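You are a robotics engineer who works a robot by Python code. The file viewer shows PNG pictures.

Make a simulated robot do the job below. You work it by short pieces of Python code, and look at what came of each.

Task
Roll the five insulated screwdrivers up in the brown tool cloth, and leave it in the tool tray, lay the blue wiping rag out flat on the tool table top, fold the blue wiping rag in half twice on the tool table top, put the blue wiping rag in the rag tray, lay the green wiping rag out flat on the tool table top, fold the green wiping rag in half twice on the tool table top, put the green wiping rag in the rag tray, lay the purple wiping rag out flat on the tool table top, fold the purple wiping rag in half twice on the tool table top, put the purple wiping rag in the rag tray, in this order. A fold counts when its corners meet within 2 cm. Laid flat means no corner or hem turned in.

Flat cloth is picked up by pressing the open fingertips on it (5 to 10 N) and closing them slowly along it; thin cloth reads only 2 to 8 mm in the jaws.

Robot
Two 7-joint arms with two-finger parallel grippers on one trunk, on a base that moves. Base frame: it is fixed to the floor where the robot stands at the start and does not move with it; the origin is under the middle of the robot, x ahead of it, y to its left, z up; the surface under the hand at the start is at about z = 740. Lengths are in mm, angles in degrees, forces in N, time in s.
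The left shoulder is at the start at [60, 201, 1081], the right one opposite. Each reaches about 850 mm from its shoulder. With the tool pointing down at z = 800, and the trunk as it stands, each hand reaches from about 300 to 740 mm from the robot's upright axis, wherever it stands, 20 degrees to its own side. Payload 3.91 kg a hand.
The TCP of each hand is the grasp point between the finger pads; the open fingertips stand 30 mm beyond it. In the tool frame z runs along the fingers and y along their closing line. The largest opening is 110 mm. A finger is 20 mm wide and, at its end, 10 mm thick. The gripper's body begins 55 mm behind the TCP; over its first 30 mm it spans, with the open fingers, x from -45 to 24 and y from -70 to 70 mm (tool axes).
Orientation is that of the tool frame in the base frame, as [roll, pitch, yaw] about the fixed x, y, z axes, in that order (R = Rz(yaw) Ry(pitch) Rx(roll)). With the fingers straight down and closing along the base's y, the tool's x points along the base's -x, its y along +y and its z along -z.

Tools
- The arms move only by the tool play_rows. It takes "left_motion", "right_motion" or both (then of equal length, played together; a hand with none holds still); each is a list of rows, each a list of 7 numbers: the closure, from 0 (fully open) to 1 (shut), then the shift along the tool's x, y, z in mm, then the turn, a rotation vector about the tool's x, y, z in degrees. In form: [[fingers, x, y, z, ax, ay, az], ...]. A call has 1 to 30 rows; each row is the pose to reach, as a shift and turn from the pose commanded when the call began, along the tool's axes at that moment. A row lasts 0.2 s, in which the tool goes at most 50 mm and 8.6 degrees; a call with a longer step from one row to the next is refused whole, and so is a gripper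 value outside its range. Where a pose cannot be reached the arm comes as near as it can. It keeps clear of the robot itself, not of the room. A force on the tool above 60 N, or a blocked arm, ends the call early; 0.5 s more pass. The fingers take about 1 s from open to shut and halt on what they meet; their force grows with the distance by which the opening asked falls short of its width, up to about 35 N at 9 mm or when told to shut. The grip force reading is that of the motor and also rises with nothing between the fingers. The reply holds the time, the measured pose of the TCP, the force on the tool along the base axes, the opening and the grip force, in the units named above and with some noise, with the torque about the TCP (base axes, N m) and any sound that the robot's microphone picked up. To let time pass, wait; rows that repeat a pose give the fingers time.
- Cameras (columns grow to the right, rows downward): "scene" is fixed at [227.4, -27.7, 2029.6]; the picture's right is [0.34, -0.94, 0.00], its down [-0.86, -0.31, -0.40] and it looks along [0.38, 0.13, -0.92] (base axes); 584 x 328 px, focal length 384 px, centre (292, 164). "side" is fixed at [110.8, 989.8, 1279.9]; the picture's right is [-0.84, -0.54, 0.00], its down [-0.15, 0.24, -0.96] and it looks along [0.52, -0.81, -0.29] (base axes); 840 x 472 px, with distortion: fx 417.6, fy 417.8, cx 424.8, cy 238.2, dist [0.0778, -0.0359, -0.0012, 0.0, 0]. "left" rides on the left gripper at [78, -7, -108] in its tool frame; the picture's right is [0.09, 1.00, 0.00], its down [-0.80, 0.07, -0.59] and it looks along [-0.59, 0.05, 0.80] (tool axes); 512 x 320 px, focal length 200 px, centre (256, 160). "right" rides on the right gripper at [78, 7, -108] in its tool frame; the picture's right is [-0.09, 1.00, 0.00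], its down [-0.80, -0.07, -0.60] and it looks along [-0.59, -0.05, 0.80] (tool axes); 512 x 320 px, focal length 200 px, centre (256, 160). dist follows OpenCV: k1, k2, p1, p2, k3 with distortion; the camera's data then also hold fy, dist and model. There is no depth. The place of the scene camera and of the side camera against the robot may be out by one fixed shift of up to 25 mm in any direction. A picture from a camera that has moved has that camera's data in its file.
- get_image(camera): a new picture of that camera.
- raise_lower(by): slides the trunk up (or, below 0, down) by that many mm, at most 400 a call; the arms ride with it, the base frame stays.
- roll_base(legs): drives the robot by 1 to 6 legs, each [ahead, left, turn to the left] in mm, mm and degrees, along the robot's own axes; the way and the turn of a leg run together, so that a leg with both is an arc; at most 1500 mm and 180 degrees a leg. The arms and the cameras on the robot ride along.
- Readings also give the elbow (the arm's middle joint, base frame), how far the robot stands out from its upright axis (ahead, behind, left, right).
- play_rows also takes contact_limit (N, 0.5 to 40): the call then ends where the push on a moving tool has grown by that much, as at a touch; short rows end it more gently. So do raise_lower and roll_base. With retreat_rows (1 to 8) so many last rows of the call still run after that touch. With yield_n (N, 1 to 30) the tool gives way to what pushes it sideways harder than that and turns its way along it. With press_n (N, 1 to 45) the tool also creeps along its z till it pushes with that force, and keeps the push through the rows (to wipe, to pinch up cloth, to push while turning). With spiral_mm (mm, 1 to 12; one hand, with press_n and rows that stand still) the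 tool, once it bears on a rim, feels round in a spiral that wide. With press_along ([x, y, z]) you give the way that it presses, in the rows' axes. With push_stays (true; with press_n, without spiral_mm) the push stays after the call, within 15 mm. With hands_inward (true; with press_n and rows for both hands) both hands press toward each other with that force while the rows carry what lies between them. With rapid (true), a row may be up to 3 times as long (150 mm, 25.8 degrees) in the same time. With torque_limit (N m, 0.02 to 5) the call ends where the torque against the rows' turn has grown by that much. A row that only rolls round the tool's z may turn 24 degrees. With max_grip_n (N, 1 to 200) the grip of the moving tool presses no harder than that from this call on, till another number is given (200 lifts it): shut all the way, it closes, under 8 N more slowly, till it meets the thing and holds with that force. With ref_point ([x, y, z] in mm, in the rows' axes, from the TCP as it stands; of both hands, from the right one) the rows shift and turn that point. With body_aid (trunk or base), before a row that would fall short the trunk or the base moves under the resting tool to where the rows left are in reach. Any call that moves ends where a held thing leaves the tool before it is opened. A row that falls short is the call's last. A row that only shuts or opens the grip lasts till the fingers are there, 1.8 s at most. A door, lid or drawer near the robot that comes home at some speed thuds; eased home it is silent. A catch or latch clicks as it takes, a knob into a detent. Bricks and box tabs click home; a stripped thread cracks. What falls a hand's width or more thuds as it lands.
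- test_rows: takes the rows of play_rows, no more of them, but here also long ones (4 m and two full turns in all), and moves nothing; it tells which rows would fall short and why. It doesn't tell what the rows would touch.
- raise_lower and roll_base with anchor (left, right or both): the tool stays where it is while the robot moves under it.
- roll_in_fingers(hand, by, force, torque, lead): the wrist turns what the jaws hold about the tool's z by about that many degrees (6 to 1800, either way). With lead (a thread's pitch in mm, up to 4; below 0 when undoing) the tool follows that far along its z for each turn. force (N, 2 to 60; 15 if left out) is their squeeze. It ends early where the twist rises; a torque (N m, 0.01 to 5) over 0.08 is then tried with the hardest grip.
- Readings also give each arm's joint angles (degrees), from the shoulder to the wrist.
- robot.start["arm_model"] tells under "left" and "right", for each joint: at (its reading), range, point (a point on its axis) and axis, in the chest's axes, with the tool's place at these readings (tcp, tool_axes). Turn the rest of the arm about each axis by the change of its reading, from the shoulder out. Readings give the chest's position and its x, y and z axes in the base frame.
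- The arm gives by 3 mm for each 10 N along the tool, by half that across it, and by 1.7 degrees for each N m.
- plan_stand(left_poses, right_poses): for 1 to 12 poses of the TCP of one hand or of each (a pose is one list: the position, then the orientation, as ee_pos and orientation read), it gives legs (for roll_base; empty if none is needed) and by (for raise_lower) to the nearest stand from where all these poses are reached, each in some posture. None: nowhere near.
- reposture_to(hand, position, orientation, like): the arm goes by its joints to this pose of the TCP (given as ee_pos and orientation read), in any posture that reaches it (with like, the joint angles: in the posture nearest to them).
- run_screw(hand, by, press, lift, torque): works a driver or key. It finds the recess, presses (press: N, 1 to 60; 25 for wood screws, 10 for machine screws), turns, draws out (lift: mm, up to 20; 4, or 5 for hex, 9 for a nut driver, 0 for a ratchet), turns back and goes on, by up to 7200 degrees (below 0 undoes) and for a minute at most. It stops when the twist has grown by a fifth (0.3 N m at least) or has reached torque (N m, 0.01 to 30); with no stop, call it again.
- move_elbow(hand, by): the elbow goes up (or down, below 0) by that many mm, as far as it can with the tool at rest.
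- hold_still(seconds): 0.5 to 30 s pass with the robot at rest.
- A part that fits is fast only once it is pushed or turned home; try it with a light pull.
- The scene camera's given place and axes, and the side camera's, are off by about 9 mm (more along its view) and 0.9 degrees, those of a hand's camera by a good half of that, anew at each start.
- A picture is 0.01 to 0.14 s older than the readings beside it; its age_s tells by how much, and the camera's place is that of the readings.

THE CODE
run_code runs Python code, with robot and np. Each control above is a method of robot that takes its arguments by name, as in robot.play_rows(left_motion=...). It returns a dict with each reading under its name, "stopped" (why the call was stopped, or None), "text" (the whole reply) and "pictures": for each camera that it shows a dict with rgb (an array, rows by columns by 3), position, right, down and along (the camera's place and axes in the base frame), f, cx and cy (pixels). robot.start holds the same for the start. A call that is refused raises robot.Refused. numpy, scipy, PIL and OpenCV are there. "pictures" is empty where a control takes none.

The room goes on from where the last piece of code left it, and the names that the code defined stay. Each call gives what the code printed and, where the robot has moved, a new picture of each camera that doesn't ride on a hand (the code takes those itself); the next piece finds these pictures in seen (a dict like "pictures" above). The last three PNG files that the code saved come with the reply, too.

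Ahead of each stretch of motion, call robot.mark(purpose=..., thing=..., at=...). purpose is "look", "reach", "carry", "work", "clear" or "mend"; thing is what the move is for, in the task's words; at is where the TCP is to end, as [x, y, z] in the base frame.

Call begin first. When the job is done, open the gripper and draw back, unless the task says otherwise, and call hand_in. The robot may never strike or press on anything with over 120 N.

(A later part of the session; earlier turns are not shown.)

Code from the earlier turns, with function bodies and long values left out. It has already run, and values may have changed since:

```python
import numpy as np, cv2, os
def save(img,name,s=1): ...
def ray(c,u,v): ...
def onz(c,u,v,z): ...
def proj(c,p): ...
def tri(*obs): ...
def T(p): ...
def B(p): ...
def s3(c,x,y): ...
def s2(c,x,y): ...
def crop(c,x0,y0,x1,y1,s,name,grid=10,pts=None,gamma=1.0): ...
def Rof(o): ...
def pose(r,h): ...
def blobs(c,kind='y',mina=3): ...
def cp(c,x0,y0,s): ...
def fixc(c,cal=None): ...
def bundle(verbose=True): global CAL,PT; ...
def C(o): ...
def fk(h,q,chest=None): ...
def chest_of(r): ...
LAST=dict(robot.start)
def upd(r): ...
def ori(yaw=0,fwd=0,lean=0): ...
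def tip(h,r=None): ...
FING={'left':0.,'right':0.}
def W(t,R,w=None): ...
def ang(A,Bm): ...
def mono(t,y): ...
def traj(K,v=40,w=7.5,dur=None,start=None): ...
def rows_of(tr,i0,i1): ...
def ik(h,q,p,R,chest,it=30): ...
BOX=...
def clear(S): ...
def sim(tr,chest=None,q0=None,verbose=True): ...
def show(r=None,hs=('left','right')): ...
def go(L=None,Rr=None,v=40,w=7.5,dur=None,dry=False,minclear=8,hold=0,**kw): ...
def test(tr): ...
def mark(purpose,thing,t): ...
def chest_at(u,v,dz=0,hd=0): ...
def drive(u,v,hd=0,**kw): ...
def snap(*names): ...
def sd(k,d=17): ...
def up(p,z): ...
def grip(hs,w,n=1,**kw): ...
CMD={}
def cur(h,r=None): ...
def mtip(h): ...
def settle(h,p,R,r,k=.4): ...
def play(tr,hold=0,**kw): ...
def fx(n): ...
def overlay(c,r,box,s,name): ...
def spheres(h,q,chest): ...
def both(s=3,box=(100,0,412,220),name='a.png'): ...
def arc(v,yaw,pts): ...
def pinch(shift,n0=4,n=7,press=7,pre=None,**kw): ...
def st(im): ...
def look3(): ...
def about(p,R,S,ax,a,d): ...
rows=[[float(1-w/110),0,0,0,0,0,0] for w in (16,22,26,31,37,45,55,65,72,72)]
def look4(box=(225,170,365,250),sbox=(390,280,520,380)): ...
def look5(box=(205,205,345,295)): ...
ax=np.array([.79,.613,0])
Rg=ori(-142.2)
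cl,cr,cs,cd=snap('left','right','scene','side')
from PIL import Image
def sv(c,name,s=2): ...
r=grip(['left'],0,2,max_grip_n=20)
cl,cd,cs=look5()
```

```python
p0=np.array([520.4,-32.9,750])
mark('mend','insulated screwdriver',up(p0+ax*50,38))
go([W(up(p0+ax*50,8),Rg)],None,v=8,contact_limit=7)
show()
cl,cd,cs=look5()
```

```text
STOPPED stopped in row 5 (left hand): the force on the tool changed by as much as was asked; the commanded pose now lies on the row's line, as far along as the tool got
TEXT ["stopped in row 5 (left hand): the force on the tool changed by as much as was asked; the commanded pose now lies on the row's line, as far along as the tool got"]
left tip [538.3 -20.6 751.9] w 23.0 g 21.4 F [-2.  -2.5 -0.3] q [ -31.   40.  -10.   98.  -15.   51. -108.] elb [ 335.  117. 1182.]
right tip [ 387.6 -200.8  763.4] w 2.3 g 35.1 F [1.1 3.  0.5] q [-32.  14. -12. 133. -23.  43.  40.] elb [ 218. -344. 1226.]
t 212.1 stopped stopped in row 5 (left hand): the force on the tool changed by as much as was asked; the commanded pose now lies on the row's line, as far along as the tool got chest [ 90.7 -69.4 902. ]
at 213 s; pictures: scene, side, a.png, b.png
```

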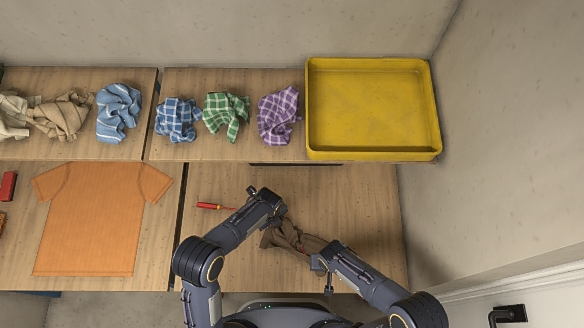

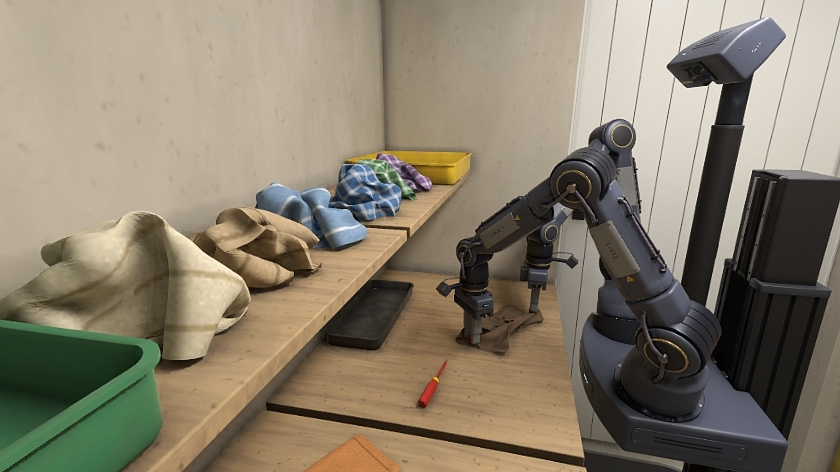

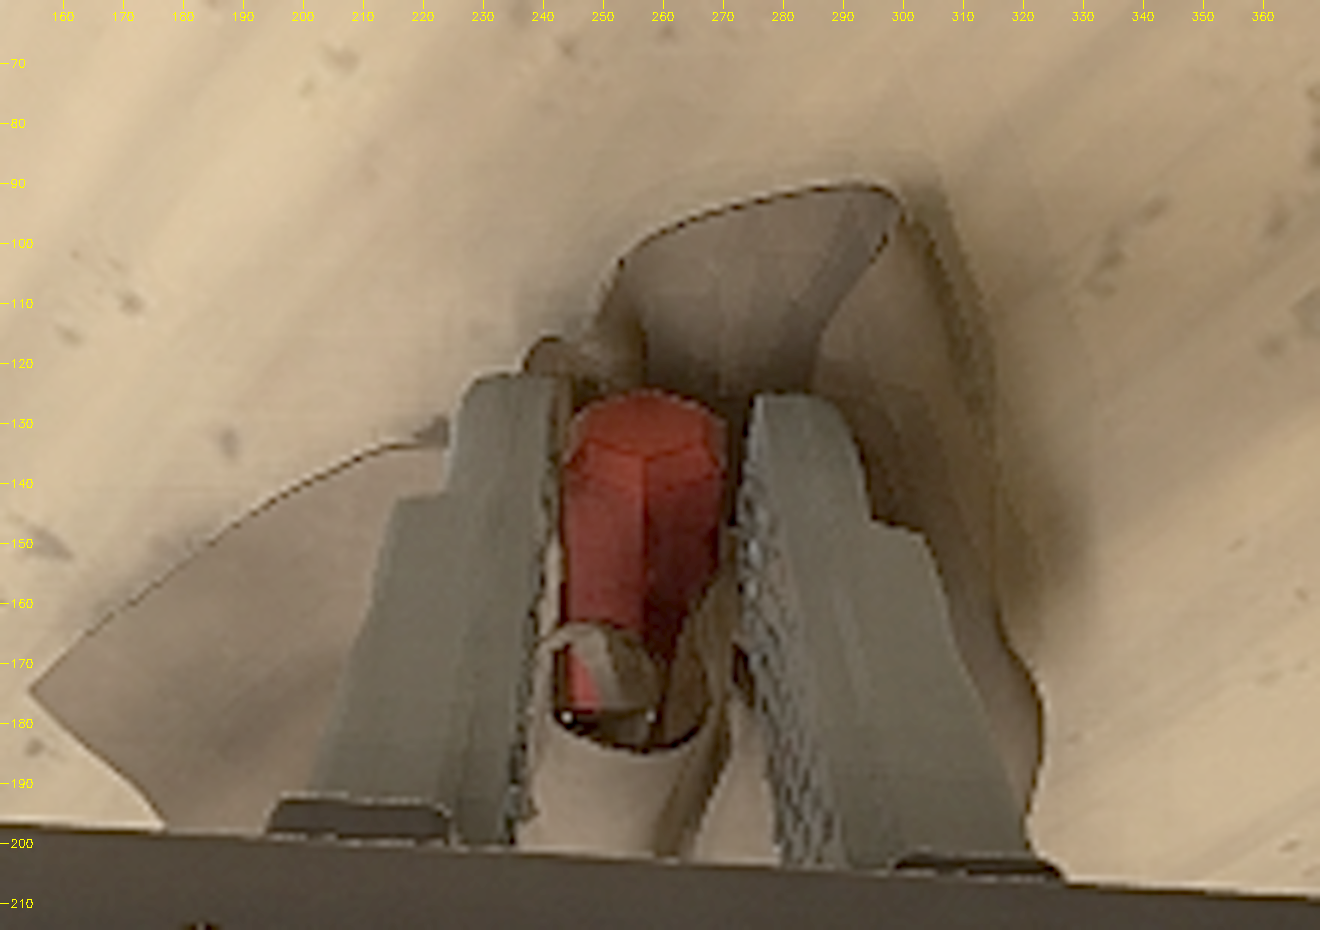

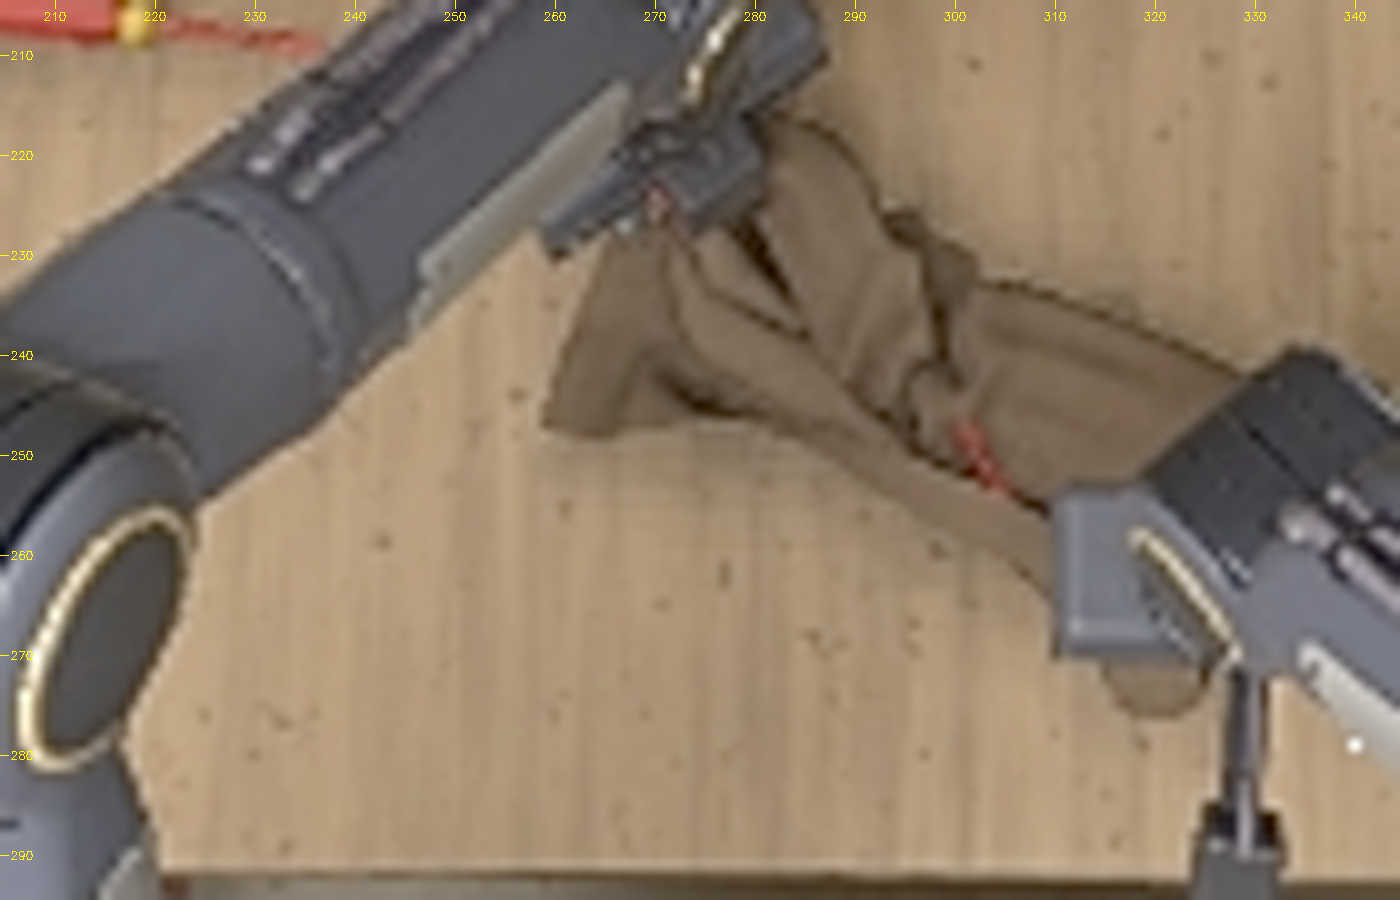

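```python
t0=tip('left'); n=np.array([-ax[1],ax[0],0])
for nm,(x,y,z) in dict(buttbot=(257,125,750),buttc=(257,131,757),butttop=(257,139,768),loop=(250,163,771),loopend=(255,184,771),rcloth=(269,155,762),lcloth=(242,145,760),lridge=(241,117,750),edge=(262,98,744),fl=(243,123,752),fr=(275,125,752)).items():
    p=T(onz(cl,x,y,z)); d=p-t0
    print(nm,p.round(1),'along',round(d@ax,1),'side',round(d@n,1))
crop(cl,215,100,305,205,12,'a.png',gamma=0.7)
cr,=snap('right') if isinstance(snap('right'),(list,tuple)) else (snap('right'),)
crop(cr,240,90,500,260,5,'b.png')
crop(cd,440,280,570,370,10,'c.png',gamma=0.8)
```

```text
buttbot [546.  -14.9 750. ] along 9.6 side -0.2
buttc [545.2 -15.6 757. ] along 8.5 side -0.3
butttop [545.2 -15.5 768. ] along 8.6 side -0.2
loop [529.3 -23.7 771. ] along -9.0 side 3.0
loopend [517.2 -39.6 771. ] along -28.3 side -2.1
rcloth [538.8 -33.4 762. ] along -7.4 side -10.4
lcloth [531.  -14.3 760. ] along -1.9 side 9.4
lridge [542.9  -2.5 750. ] along 14.7 side 11.5
edge [561.1  -5.5 744. ] along 27.3 side -2.1
fl [541.1  -6.  752. ] along 11.2 side 9.8
fr [555.3 -23.5 752. ] along 11.7 side -12.8
at 213 s; pictures: a.png, b.png, c.png
```

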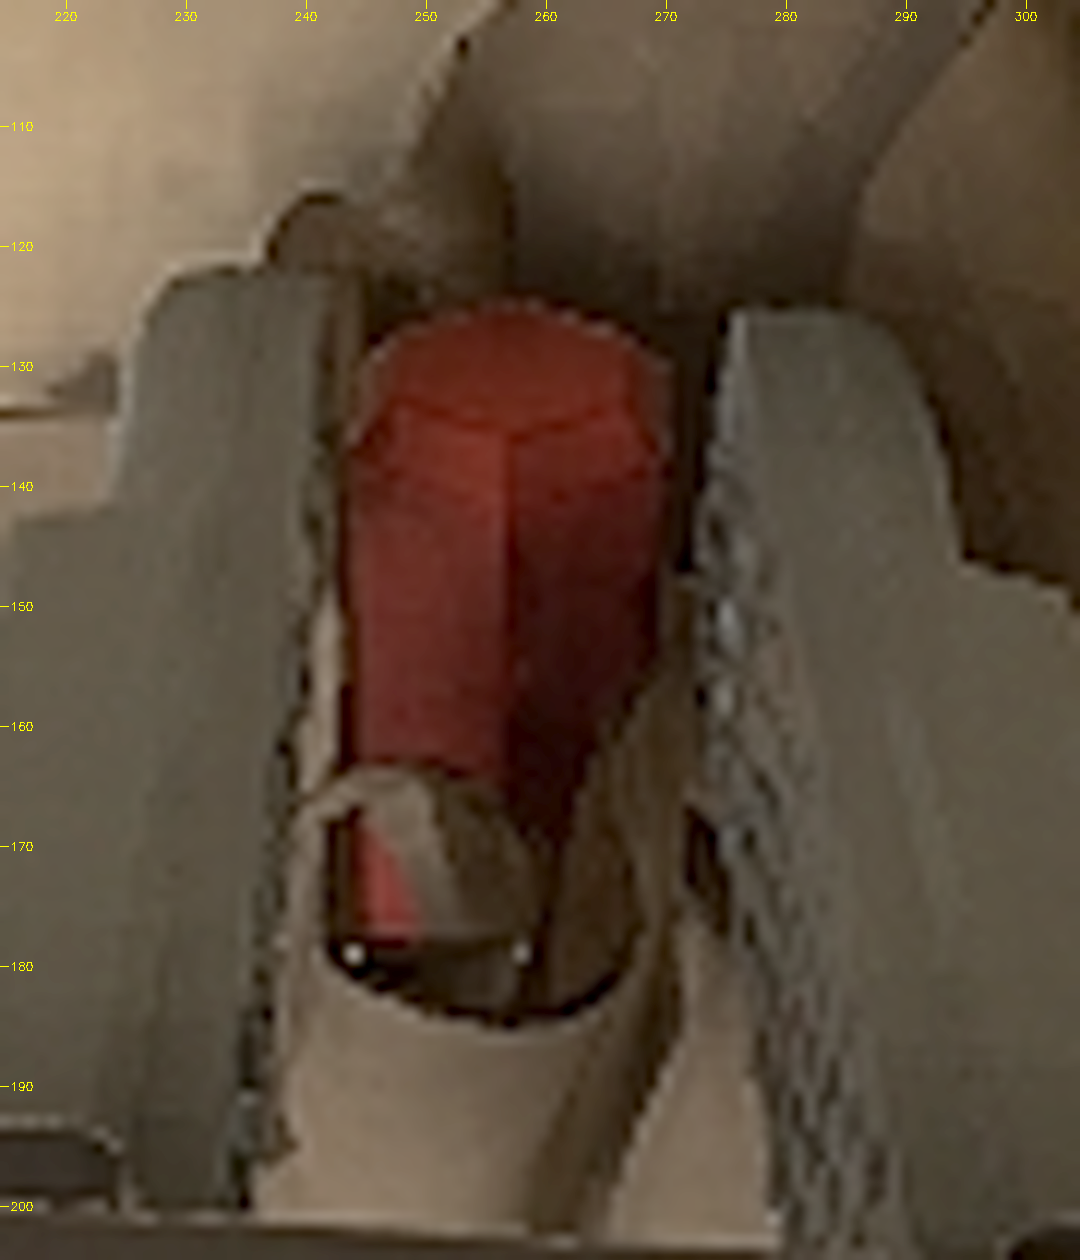

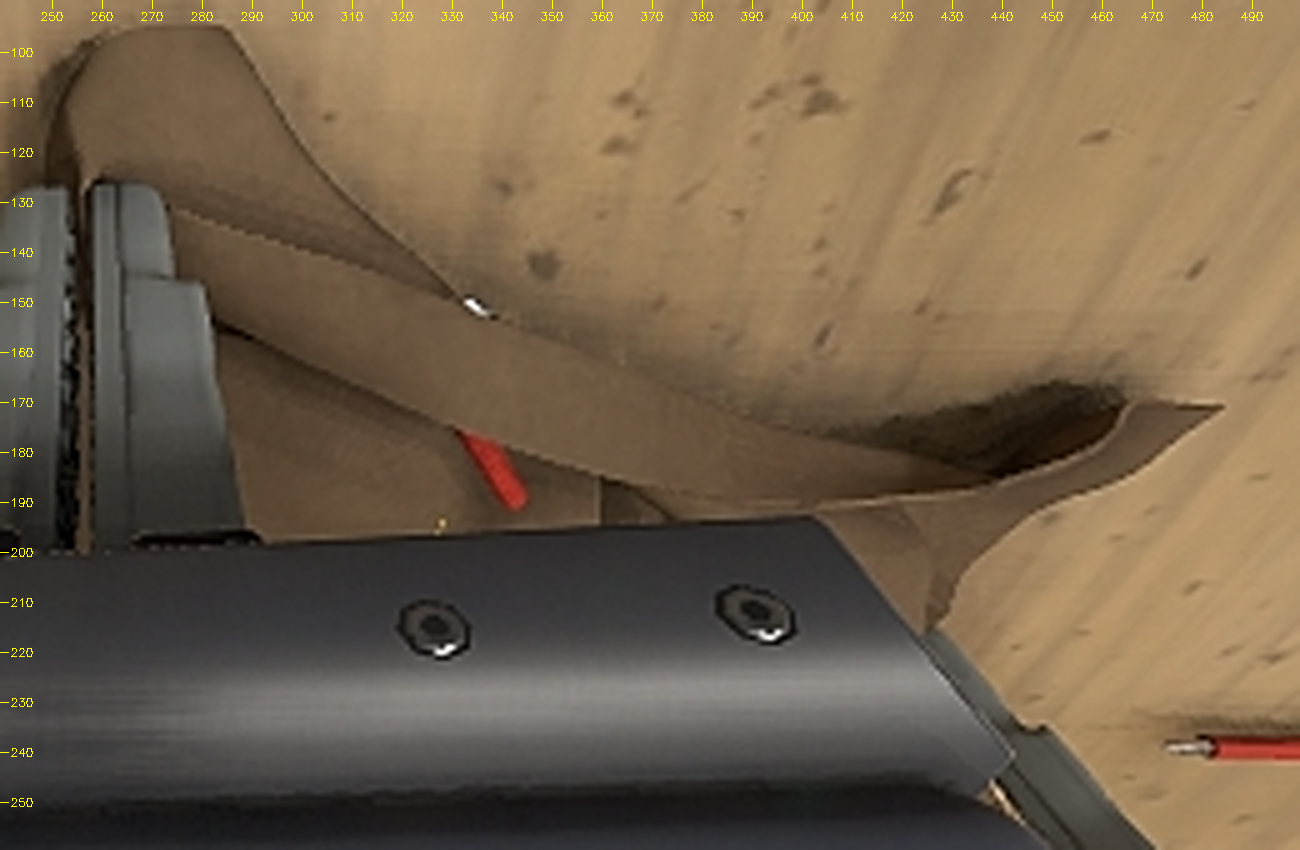

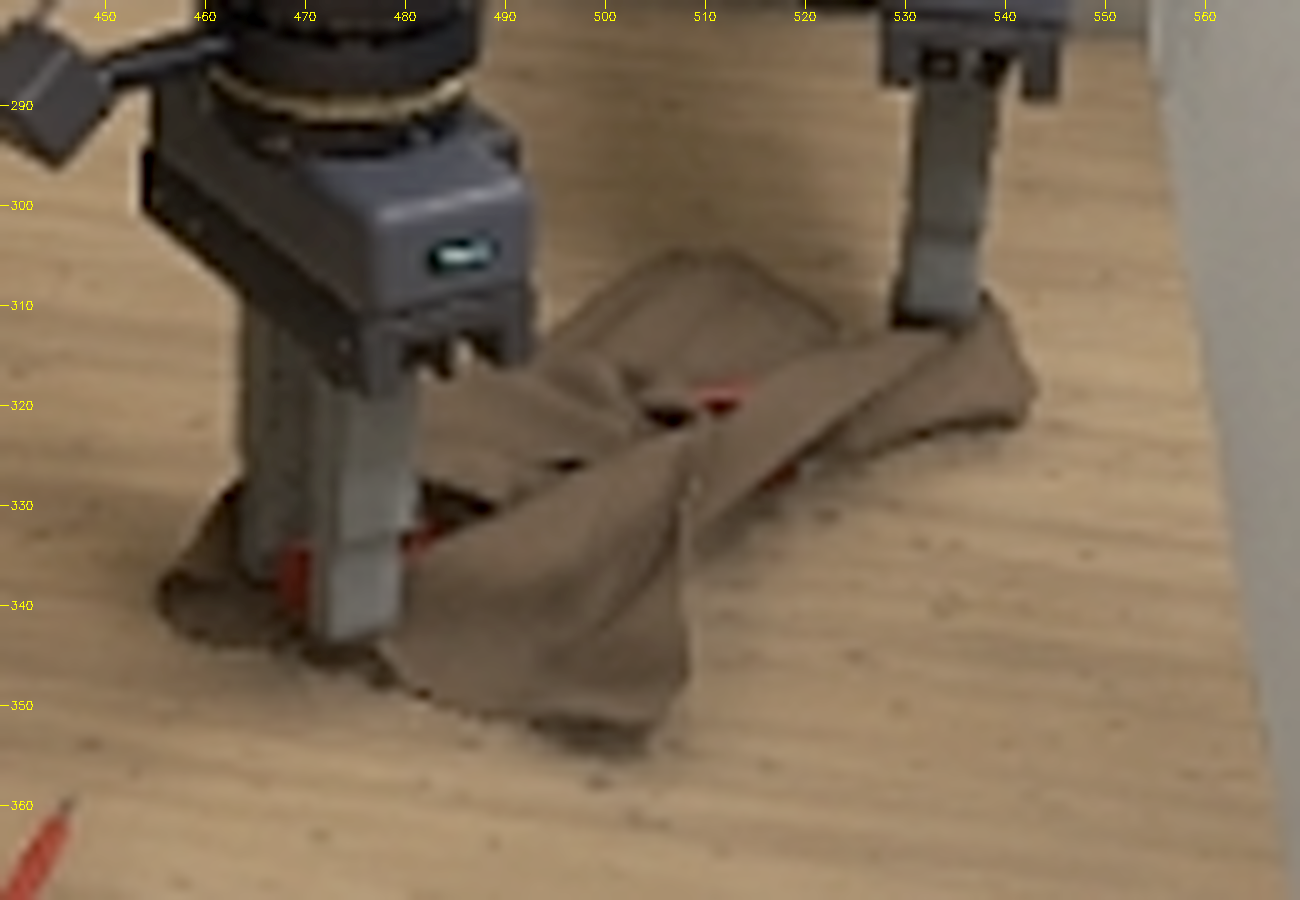

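```python
CMD['left']=cur('left',LAST)
p1=tip('left')
mark('mend','brown tool cloth',up(p1+n*16,24))
q=p1.copy(); q[2]=744; q-=ax*2
go([W(q,Rg,27)],None,dur=3)
rows=[]
for i in range(3): rows.append([1-27/110,0,0,0,0,0,0])
for i in range(1,8):
    w_=27+32*i/7
    rows.append([1-w_/110,0,-16*i/7,0,0,0,0])
r=robot.play_rows(left_motion=rows,press_n=5); upd(r); FING['left']=rows[-1][0]; CMD['left']=cur('left',LAST)
show()
cl,cd,cs=look5()
```

```text
Traceback (most recent call last):
  File "code67", line 5, in <module>
    go([W(q,Rg,27)],None,dur=3)
    ~~^^^^^^^^^^^^^^^^^^^^^^^^^
  File "code10", line 129, in go
    tr=traj(K,v,w,dur);q,worst,err,aa=sim(tr,verbose=dry)
  File "code10", line 40, in traj
    if dur and dur[i]: d=max(d,dur[i])
               ~~~^^^
TypeError: 'int' object is not subscriptable
at 213 s; pictures: none, as the robot has not moved
```

```python
go([W(q,Rg,27)],None,dur=[3])
rows=[]
for i in range(3): rows.append([1-27/110,0,0,0,0,0,0])
for i in range(1,8):
    w_=27+32*i/7
    rows.append([1-w_/110,0,-16*i/7,0,0,0,0])
r=robot.play_rows(left_motion=rows,press_n=5); upd(r); FING['left']=rows[-1][0]; CMD['left']=cur('left',LAST)
show()
cl,cd,cs=look5()
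```

```text
left tip [528.3  -8.1 741.9] w 58.9 g 0.0 F [ 0.1 -1.7  4.3] q [ -31.   39.  -10.  102.  -17.   48. -108.] elb [ 331.  120. 1182.]
right tip [ 388.2 -202.6  765.5] w 2.3 g 34.2 F [-0.2  1.1 -0.4] q [-32.  14. -12. 133. -23.  43.  40.] elb [ 218. -344. 1226.]
t 216.2 stopped None chest [ 90.5 -69.3 902. ]
at 216 s; pictures: scene, side, a.png, b.png
```

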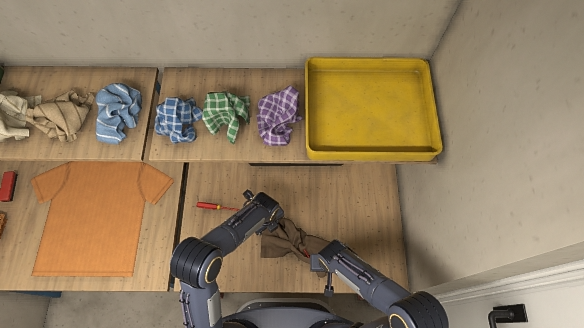

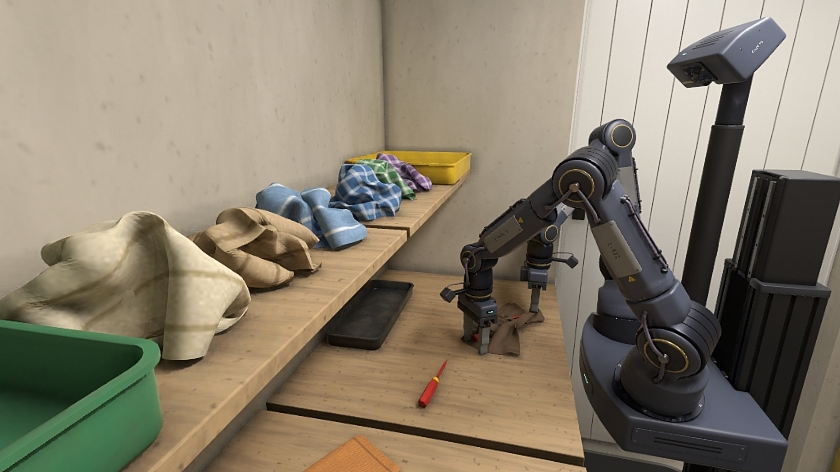

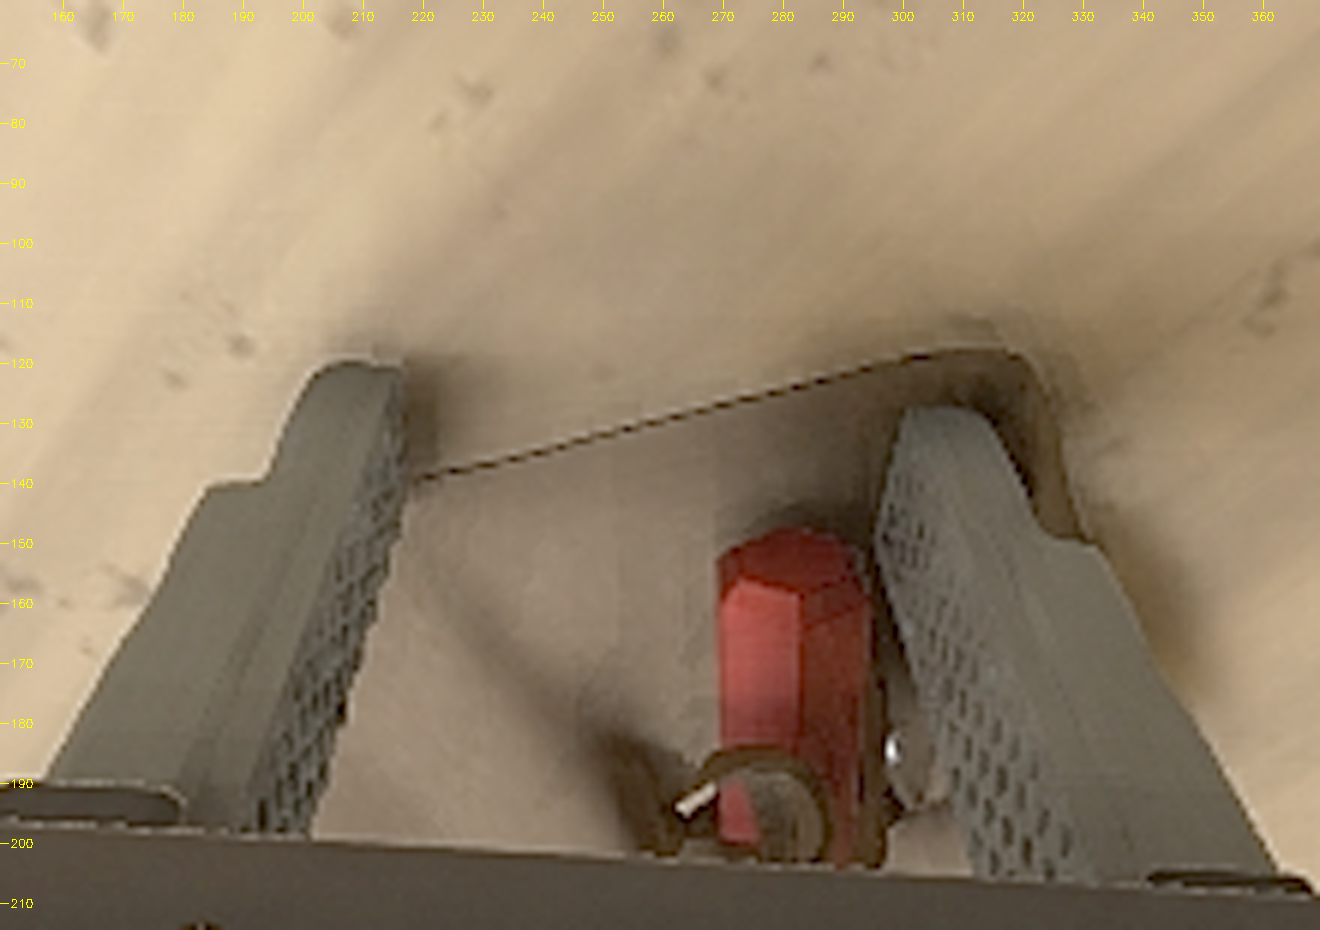

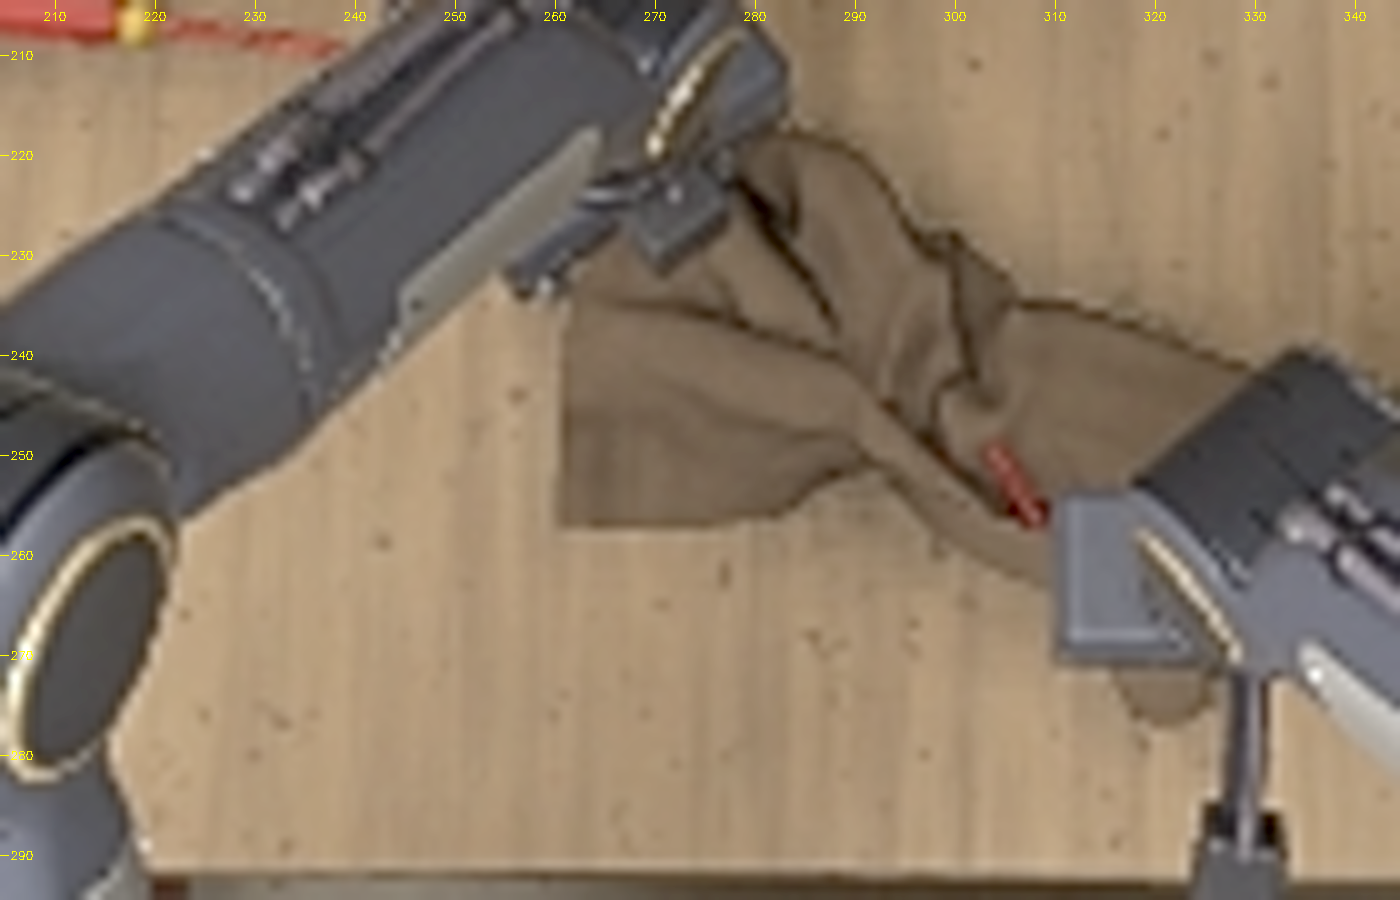

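```python
t0=tip('left')
for nm,(x,y,z) in dict(buttbot=(282,147,745),buttc=(282,153,752),butttop=(283,161,762),hl=(270,160,756),hr=(294,163,756),hl2=(269,183,756),hr2=(293,186,756),loop=(277,184,765),tip1=(263,194,760),tip2=(298,184,755),rcl=(296,172,755)).items():
    p=T(onz(cl,x,y,z)); d=p-t0
    print(nm,p.round(1),'along',round(d@ax,1),'side',round(d@n,1))
crop(cl,240,120,330,210,12,'a.png',gamma=0.7)
crop(cd,440,280,570,370,10,'c.png',gamma=0.8)
```

```text
buttbot [536.8 -26.5 745. ] along -4.6 side -19.7
buttc [535.8 -26.4 752. ] along -5.3 side -19.1
butttop [535.7 -26.  762. ] along -5.1 side -18.7
hl [527.5 -22.3 756. ] along -9.3 side -10.8
hr [537.3 -36.8 756. ] along -10.5 side -28.2
hl2 [511.6 -37.2 756. ] along -31.0 side -12.7
hr2 [522.  -53.1 756. ] along -32.6 side -31.8
loop [520.2 -35.9 765. ] along -23.4 side -17.0
tip1 [502.7 -39.1 760. ] along -39.2 side -8.8
tip2 [525.5 -55.2 755. ] along -31.1 side -35.6
rcl [532.4 -44.9 755. ] along -19.3 side -31.6
at 216 s; pictures: a.png, c.png
```

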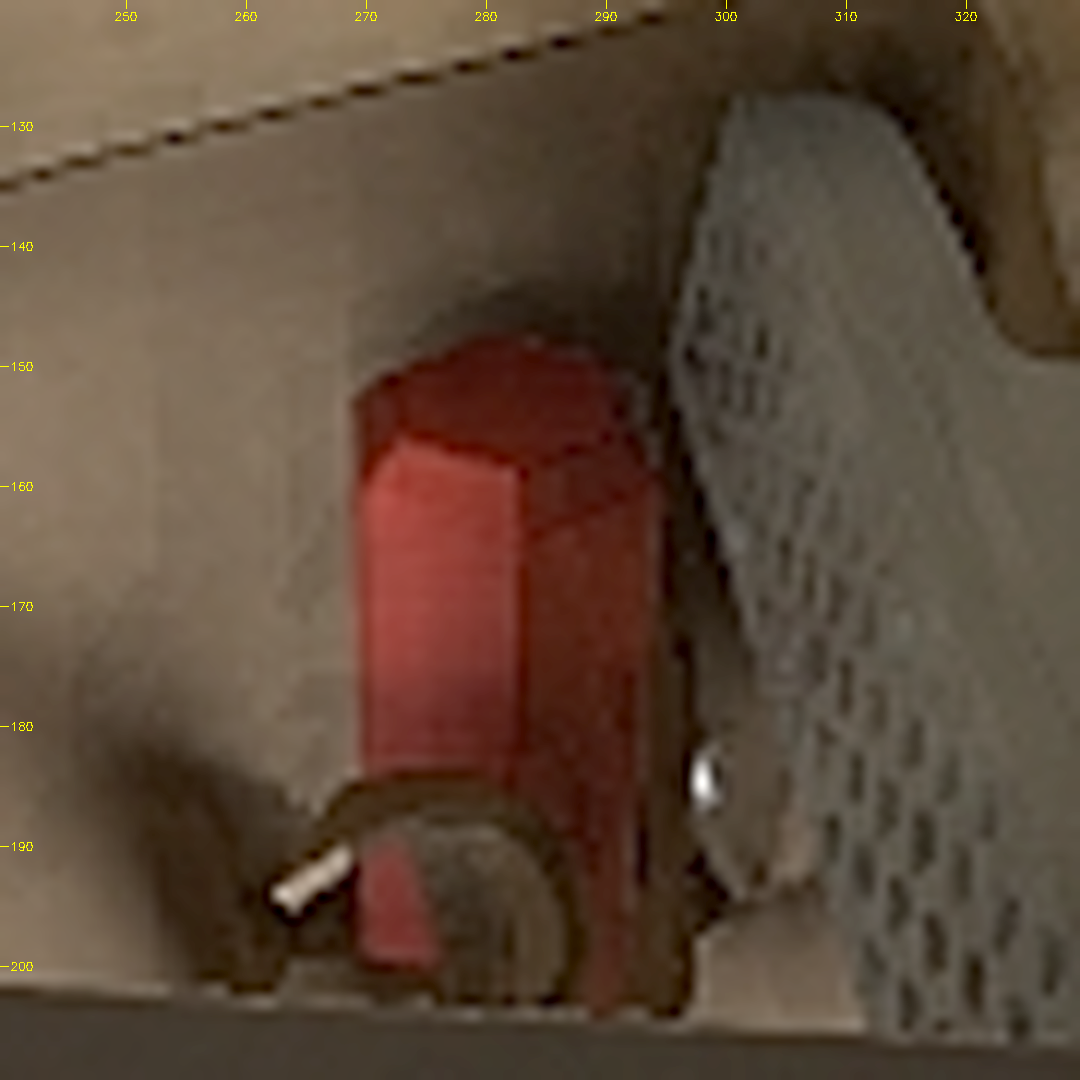

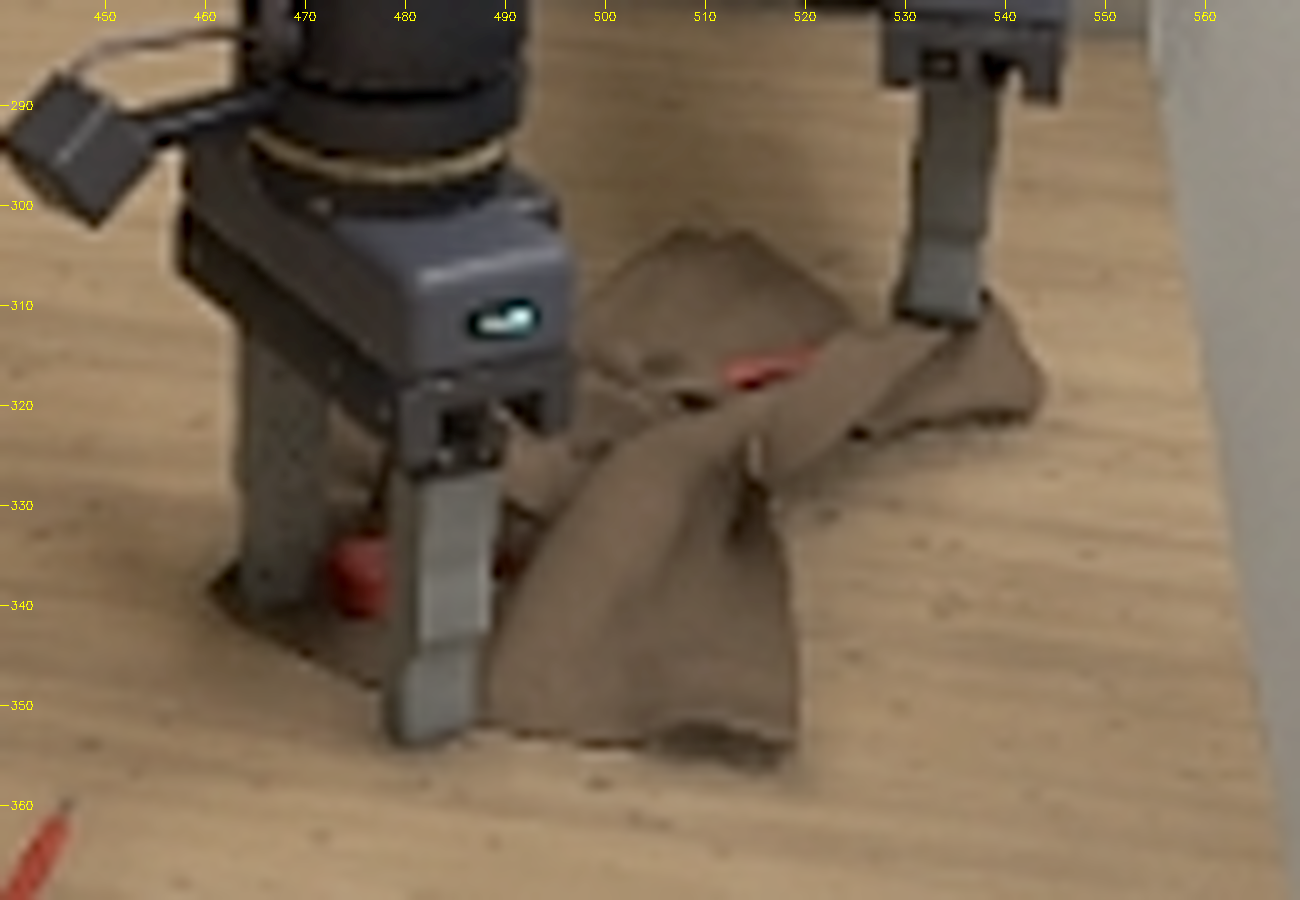

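```python
g=t0+ax*(-7)+n*(-18.5); g[2]=746.5
mark('mend','insulated screwdriver',up(g,30))
go([W(up(t0,4.5),Rg,59),W(g,Rg,26)],None,dur=[2,4])
grip(['left'],0,2,max_grip_n=20)
show()
cl,cd,cs=look5()
```

```text
left tip [533.8 -24.2 745.8] w 9.9 g 0.4 F [ 0.2 -0.2  0.5] q [ -31.   41.   -9.   99.  -16.   50. -107.] elb [ 339.  114. 1180.]
right tip [ 388.3 -202.7  765.5] w 2.3 g 35.2 F [-0.1 -0.4 -0.9] q [-32.  14. -12. 133. -23.  43.  40.] elb [ 218. -344. 1226.]
t 219.4 stopped None chest [ 90.7 -69.4 902. ]
at 220 s; pictures: scene, side, a.png, b.png
```

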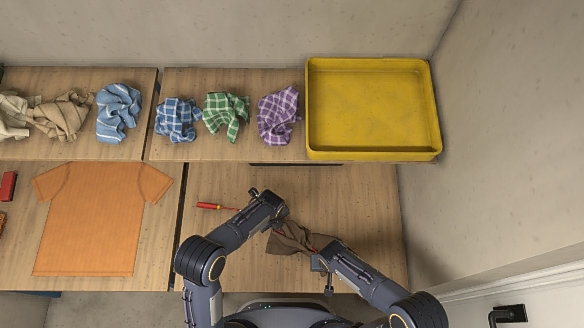

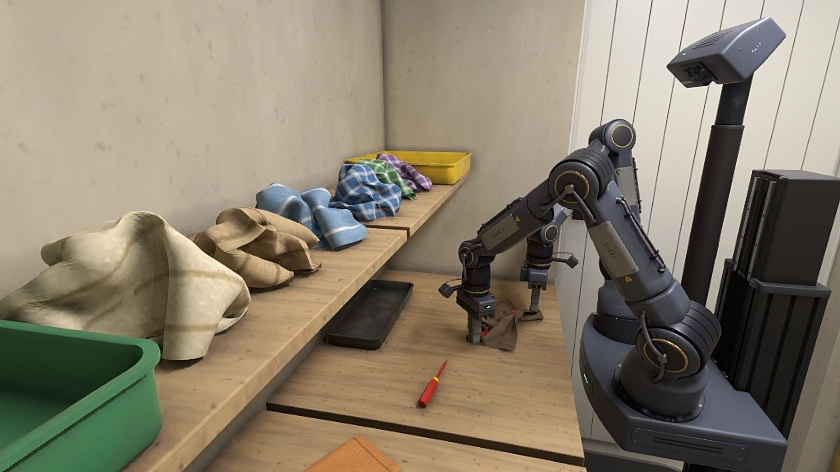

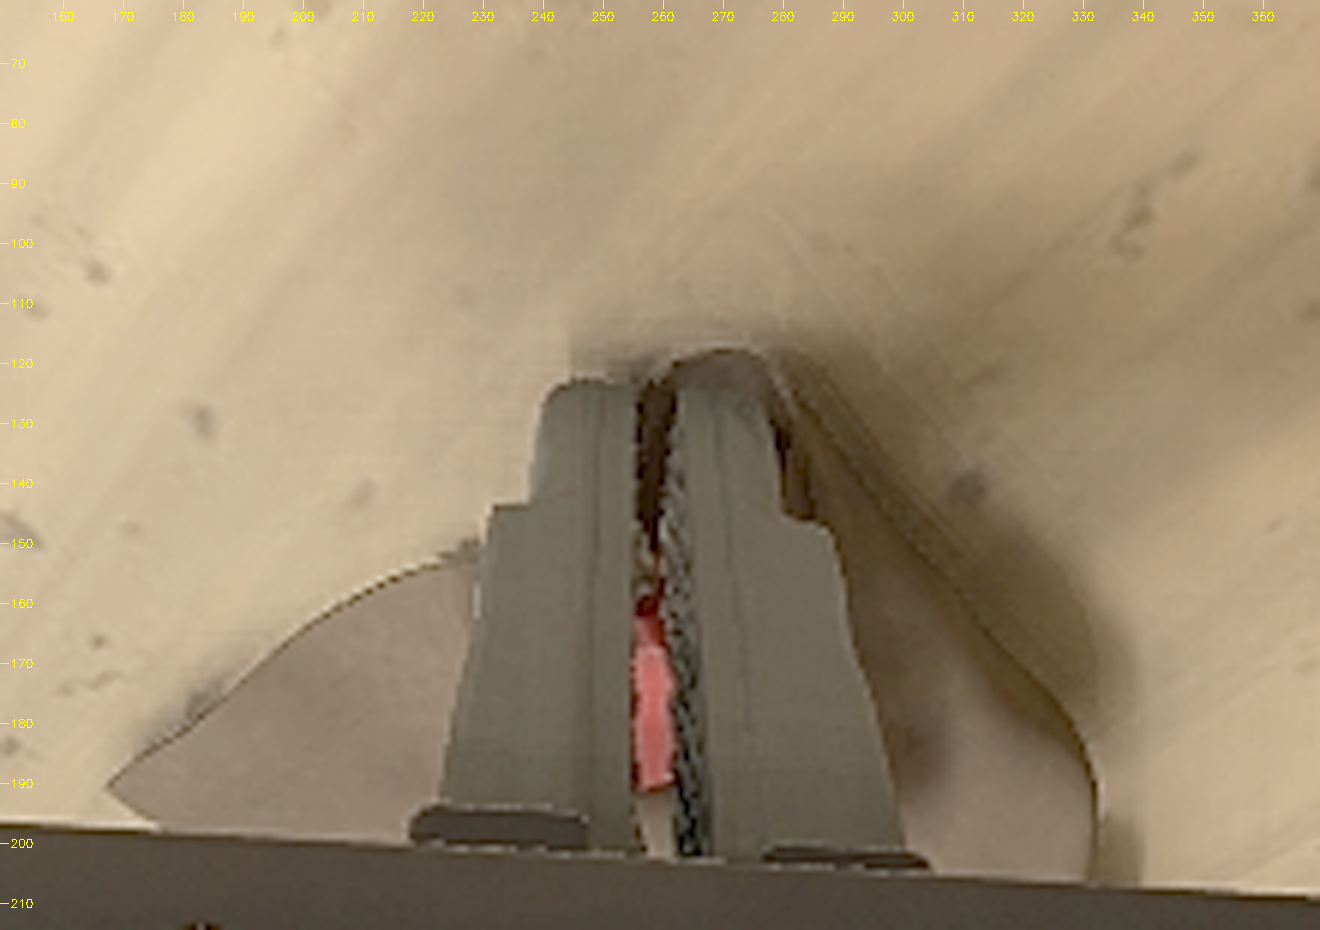

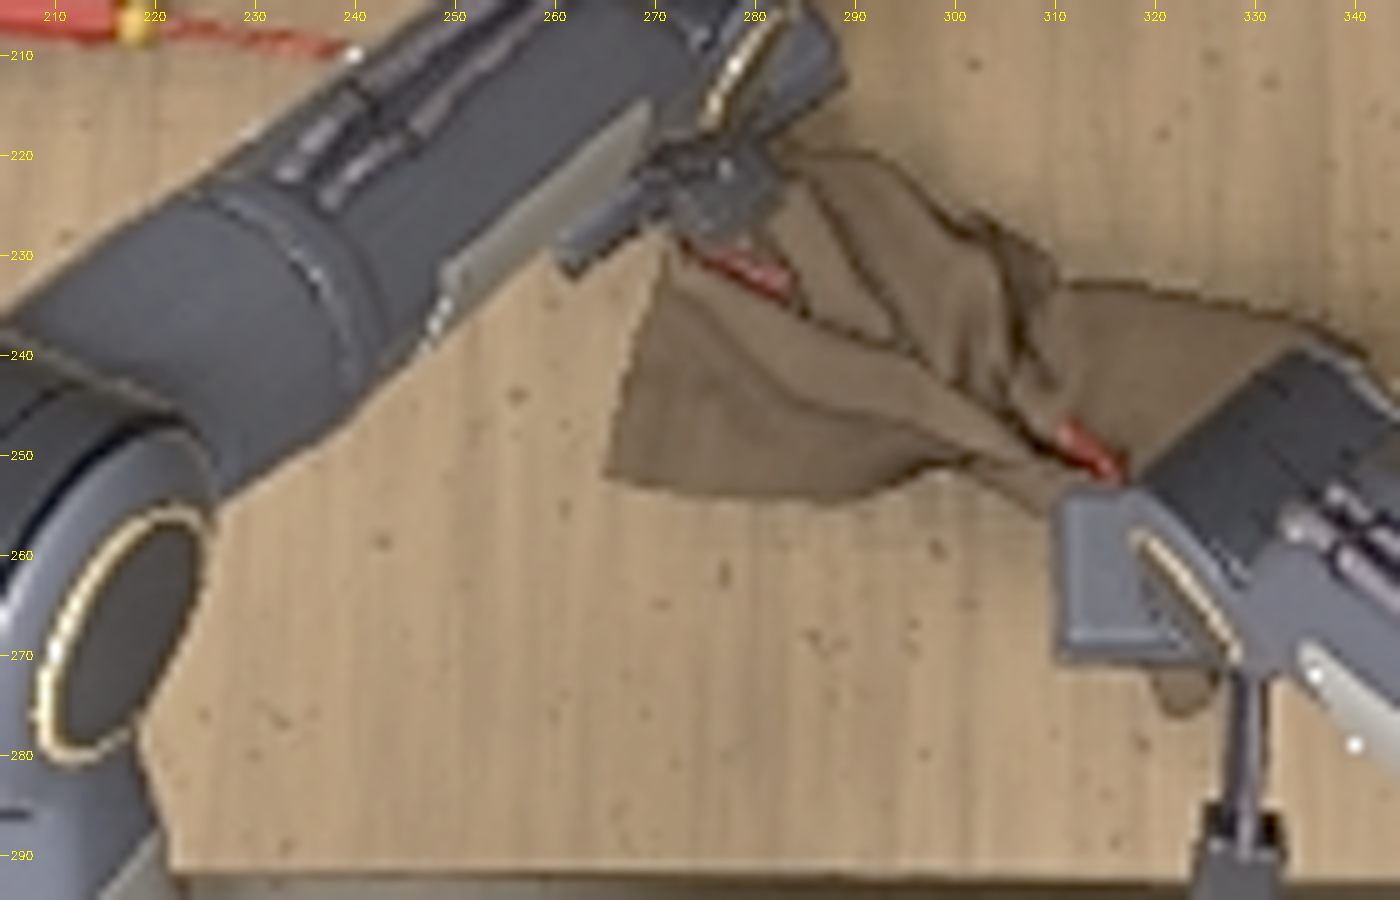

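```python
CMD['left']=cur('left',LAST)
t1=tip('left')
mark('mend','insulated screwdriver',up(t1,55))
go([W(up(t1,3),Rg,20),W(up(t1,26),Rg,34)],None,dur=[2,3])
show()
cl,cd,cs=look5()
crop(cd,440,280,570,370,10,'c.png',gamma=0.8)
```

```text
left tip [532.6 -24.9 770.7] w 34.0 g 0.2 F [-0.6 -0.1  0.3] q [ -32.   38.   -8.   98.  -16.   54. -107.] elb [ 326.  122. 1187.]
right tip [ 388.3 -202.7  765.5] w 2.3 g 34.7 F [ 0.6  0.4 -0.1] q [-32.  14. -12. 133. -23.  43.  40.] elb [ 218. -344. 1226.]
t 221.0 stopped None chest [ 90.7 -69.4 902. ]
at 221 s; pictures: scene, side, a.png, b.png, c.png
```

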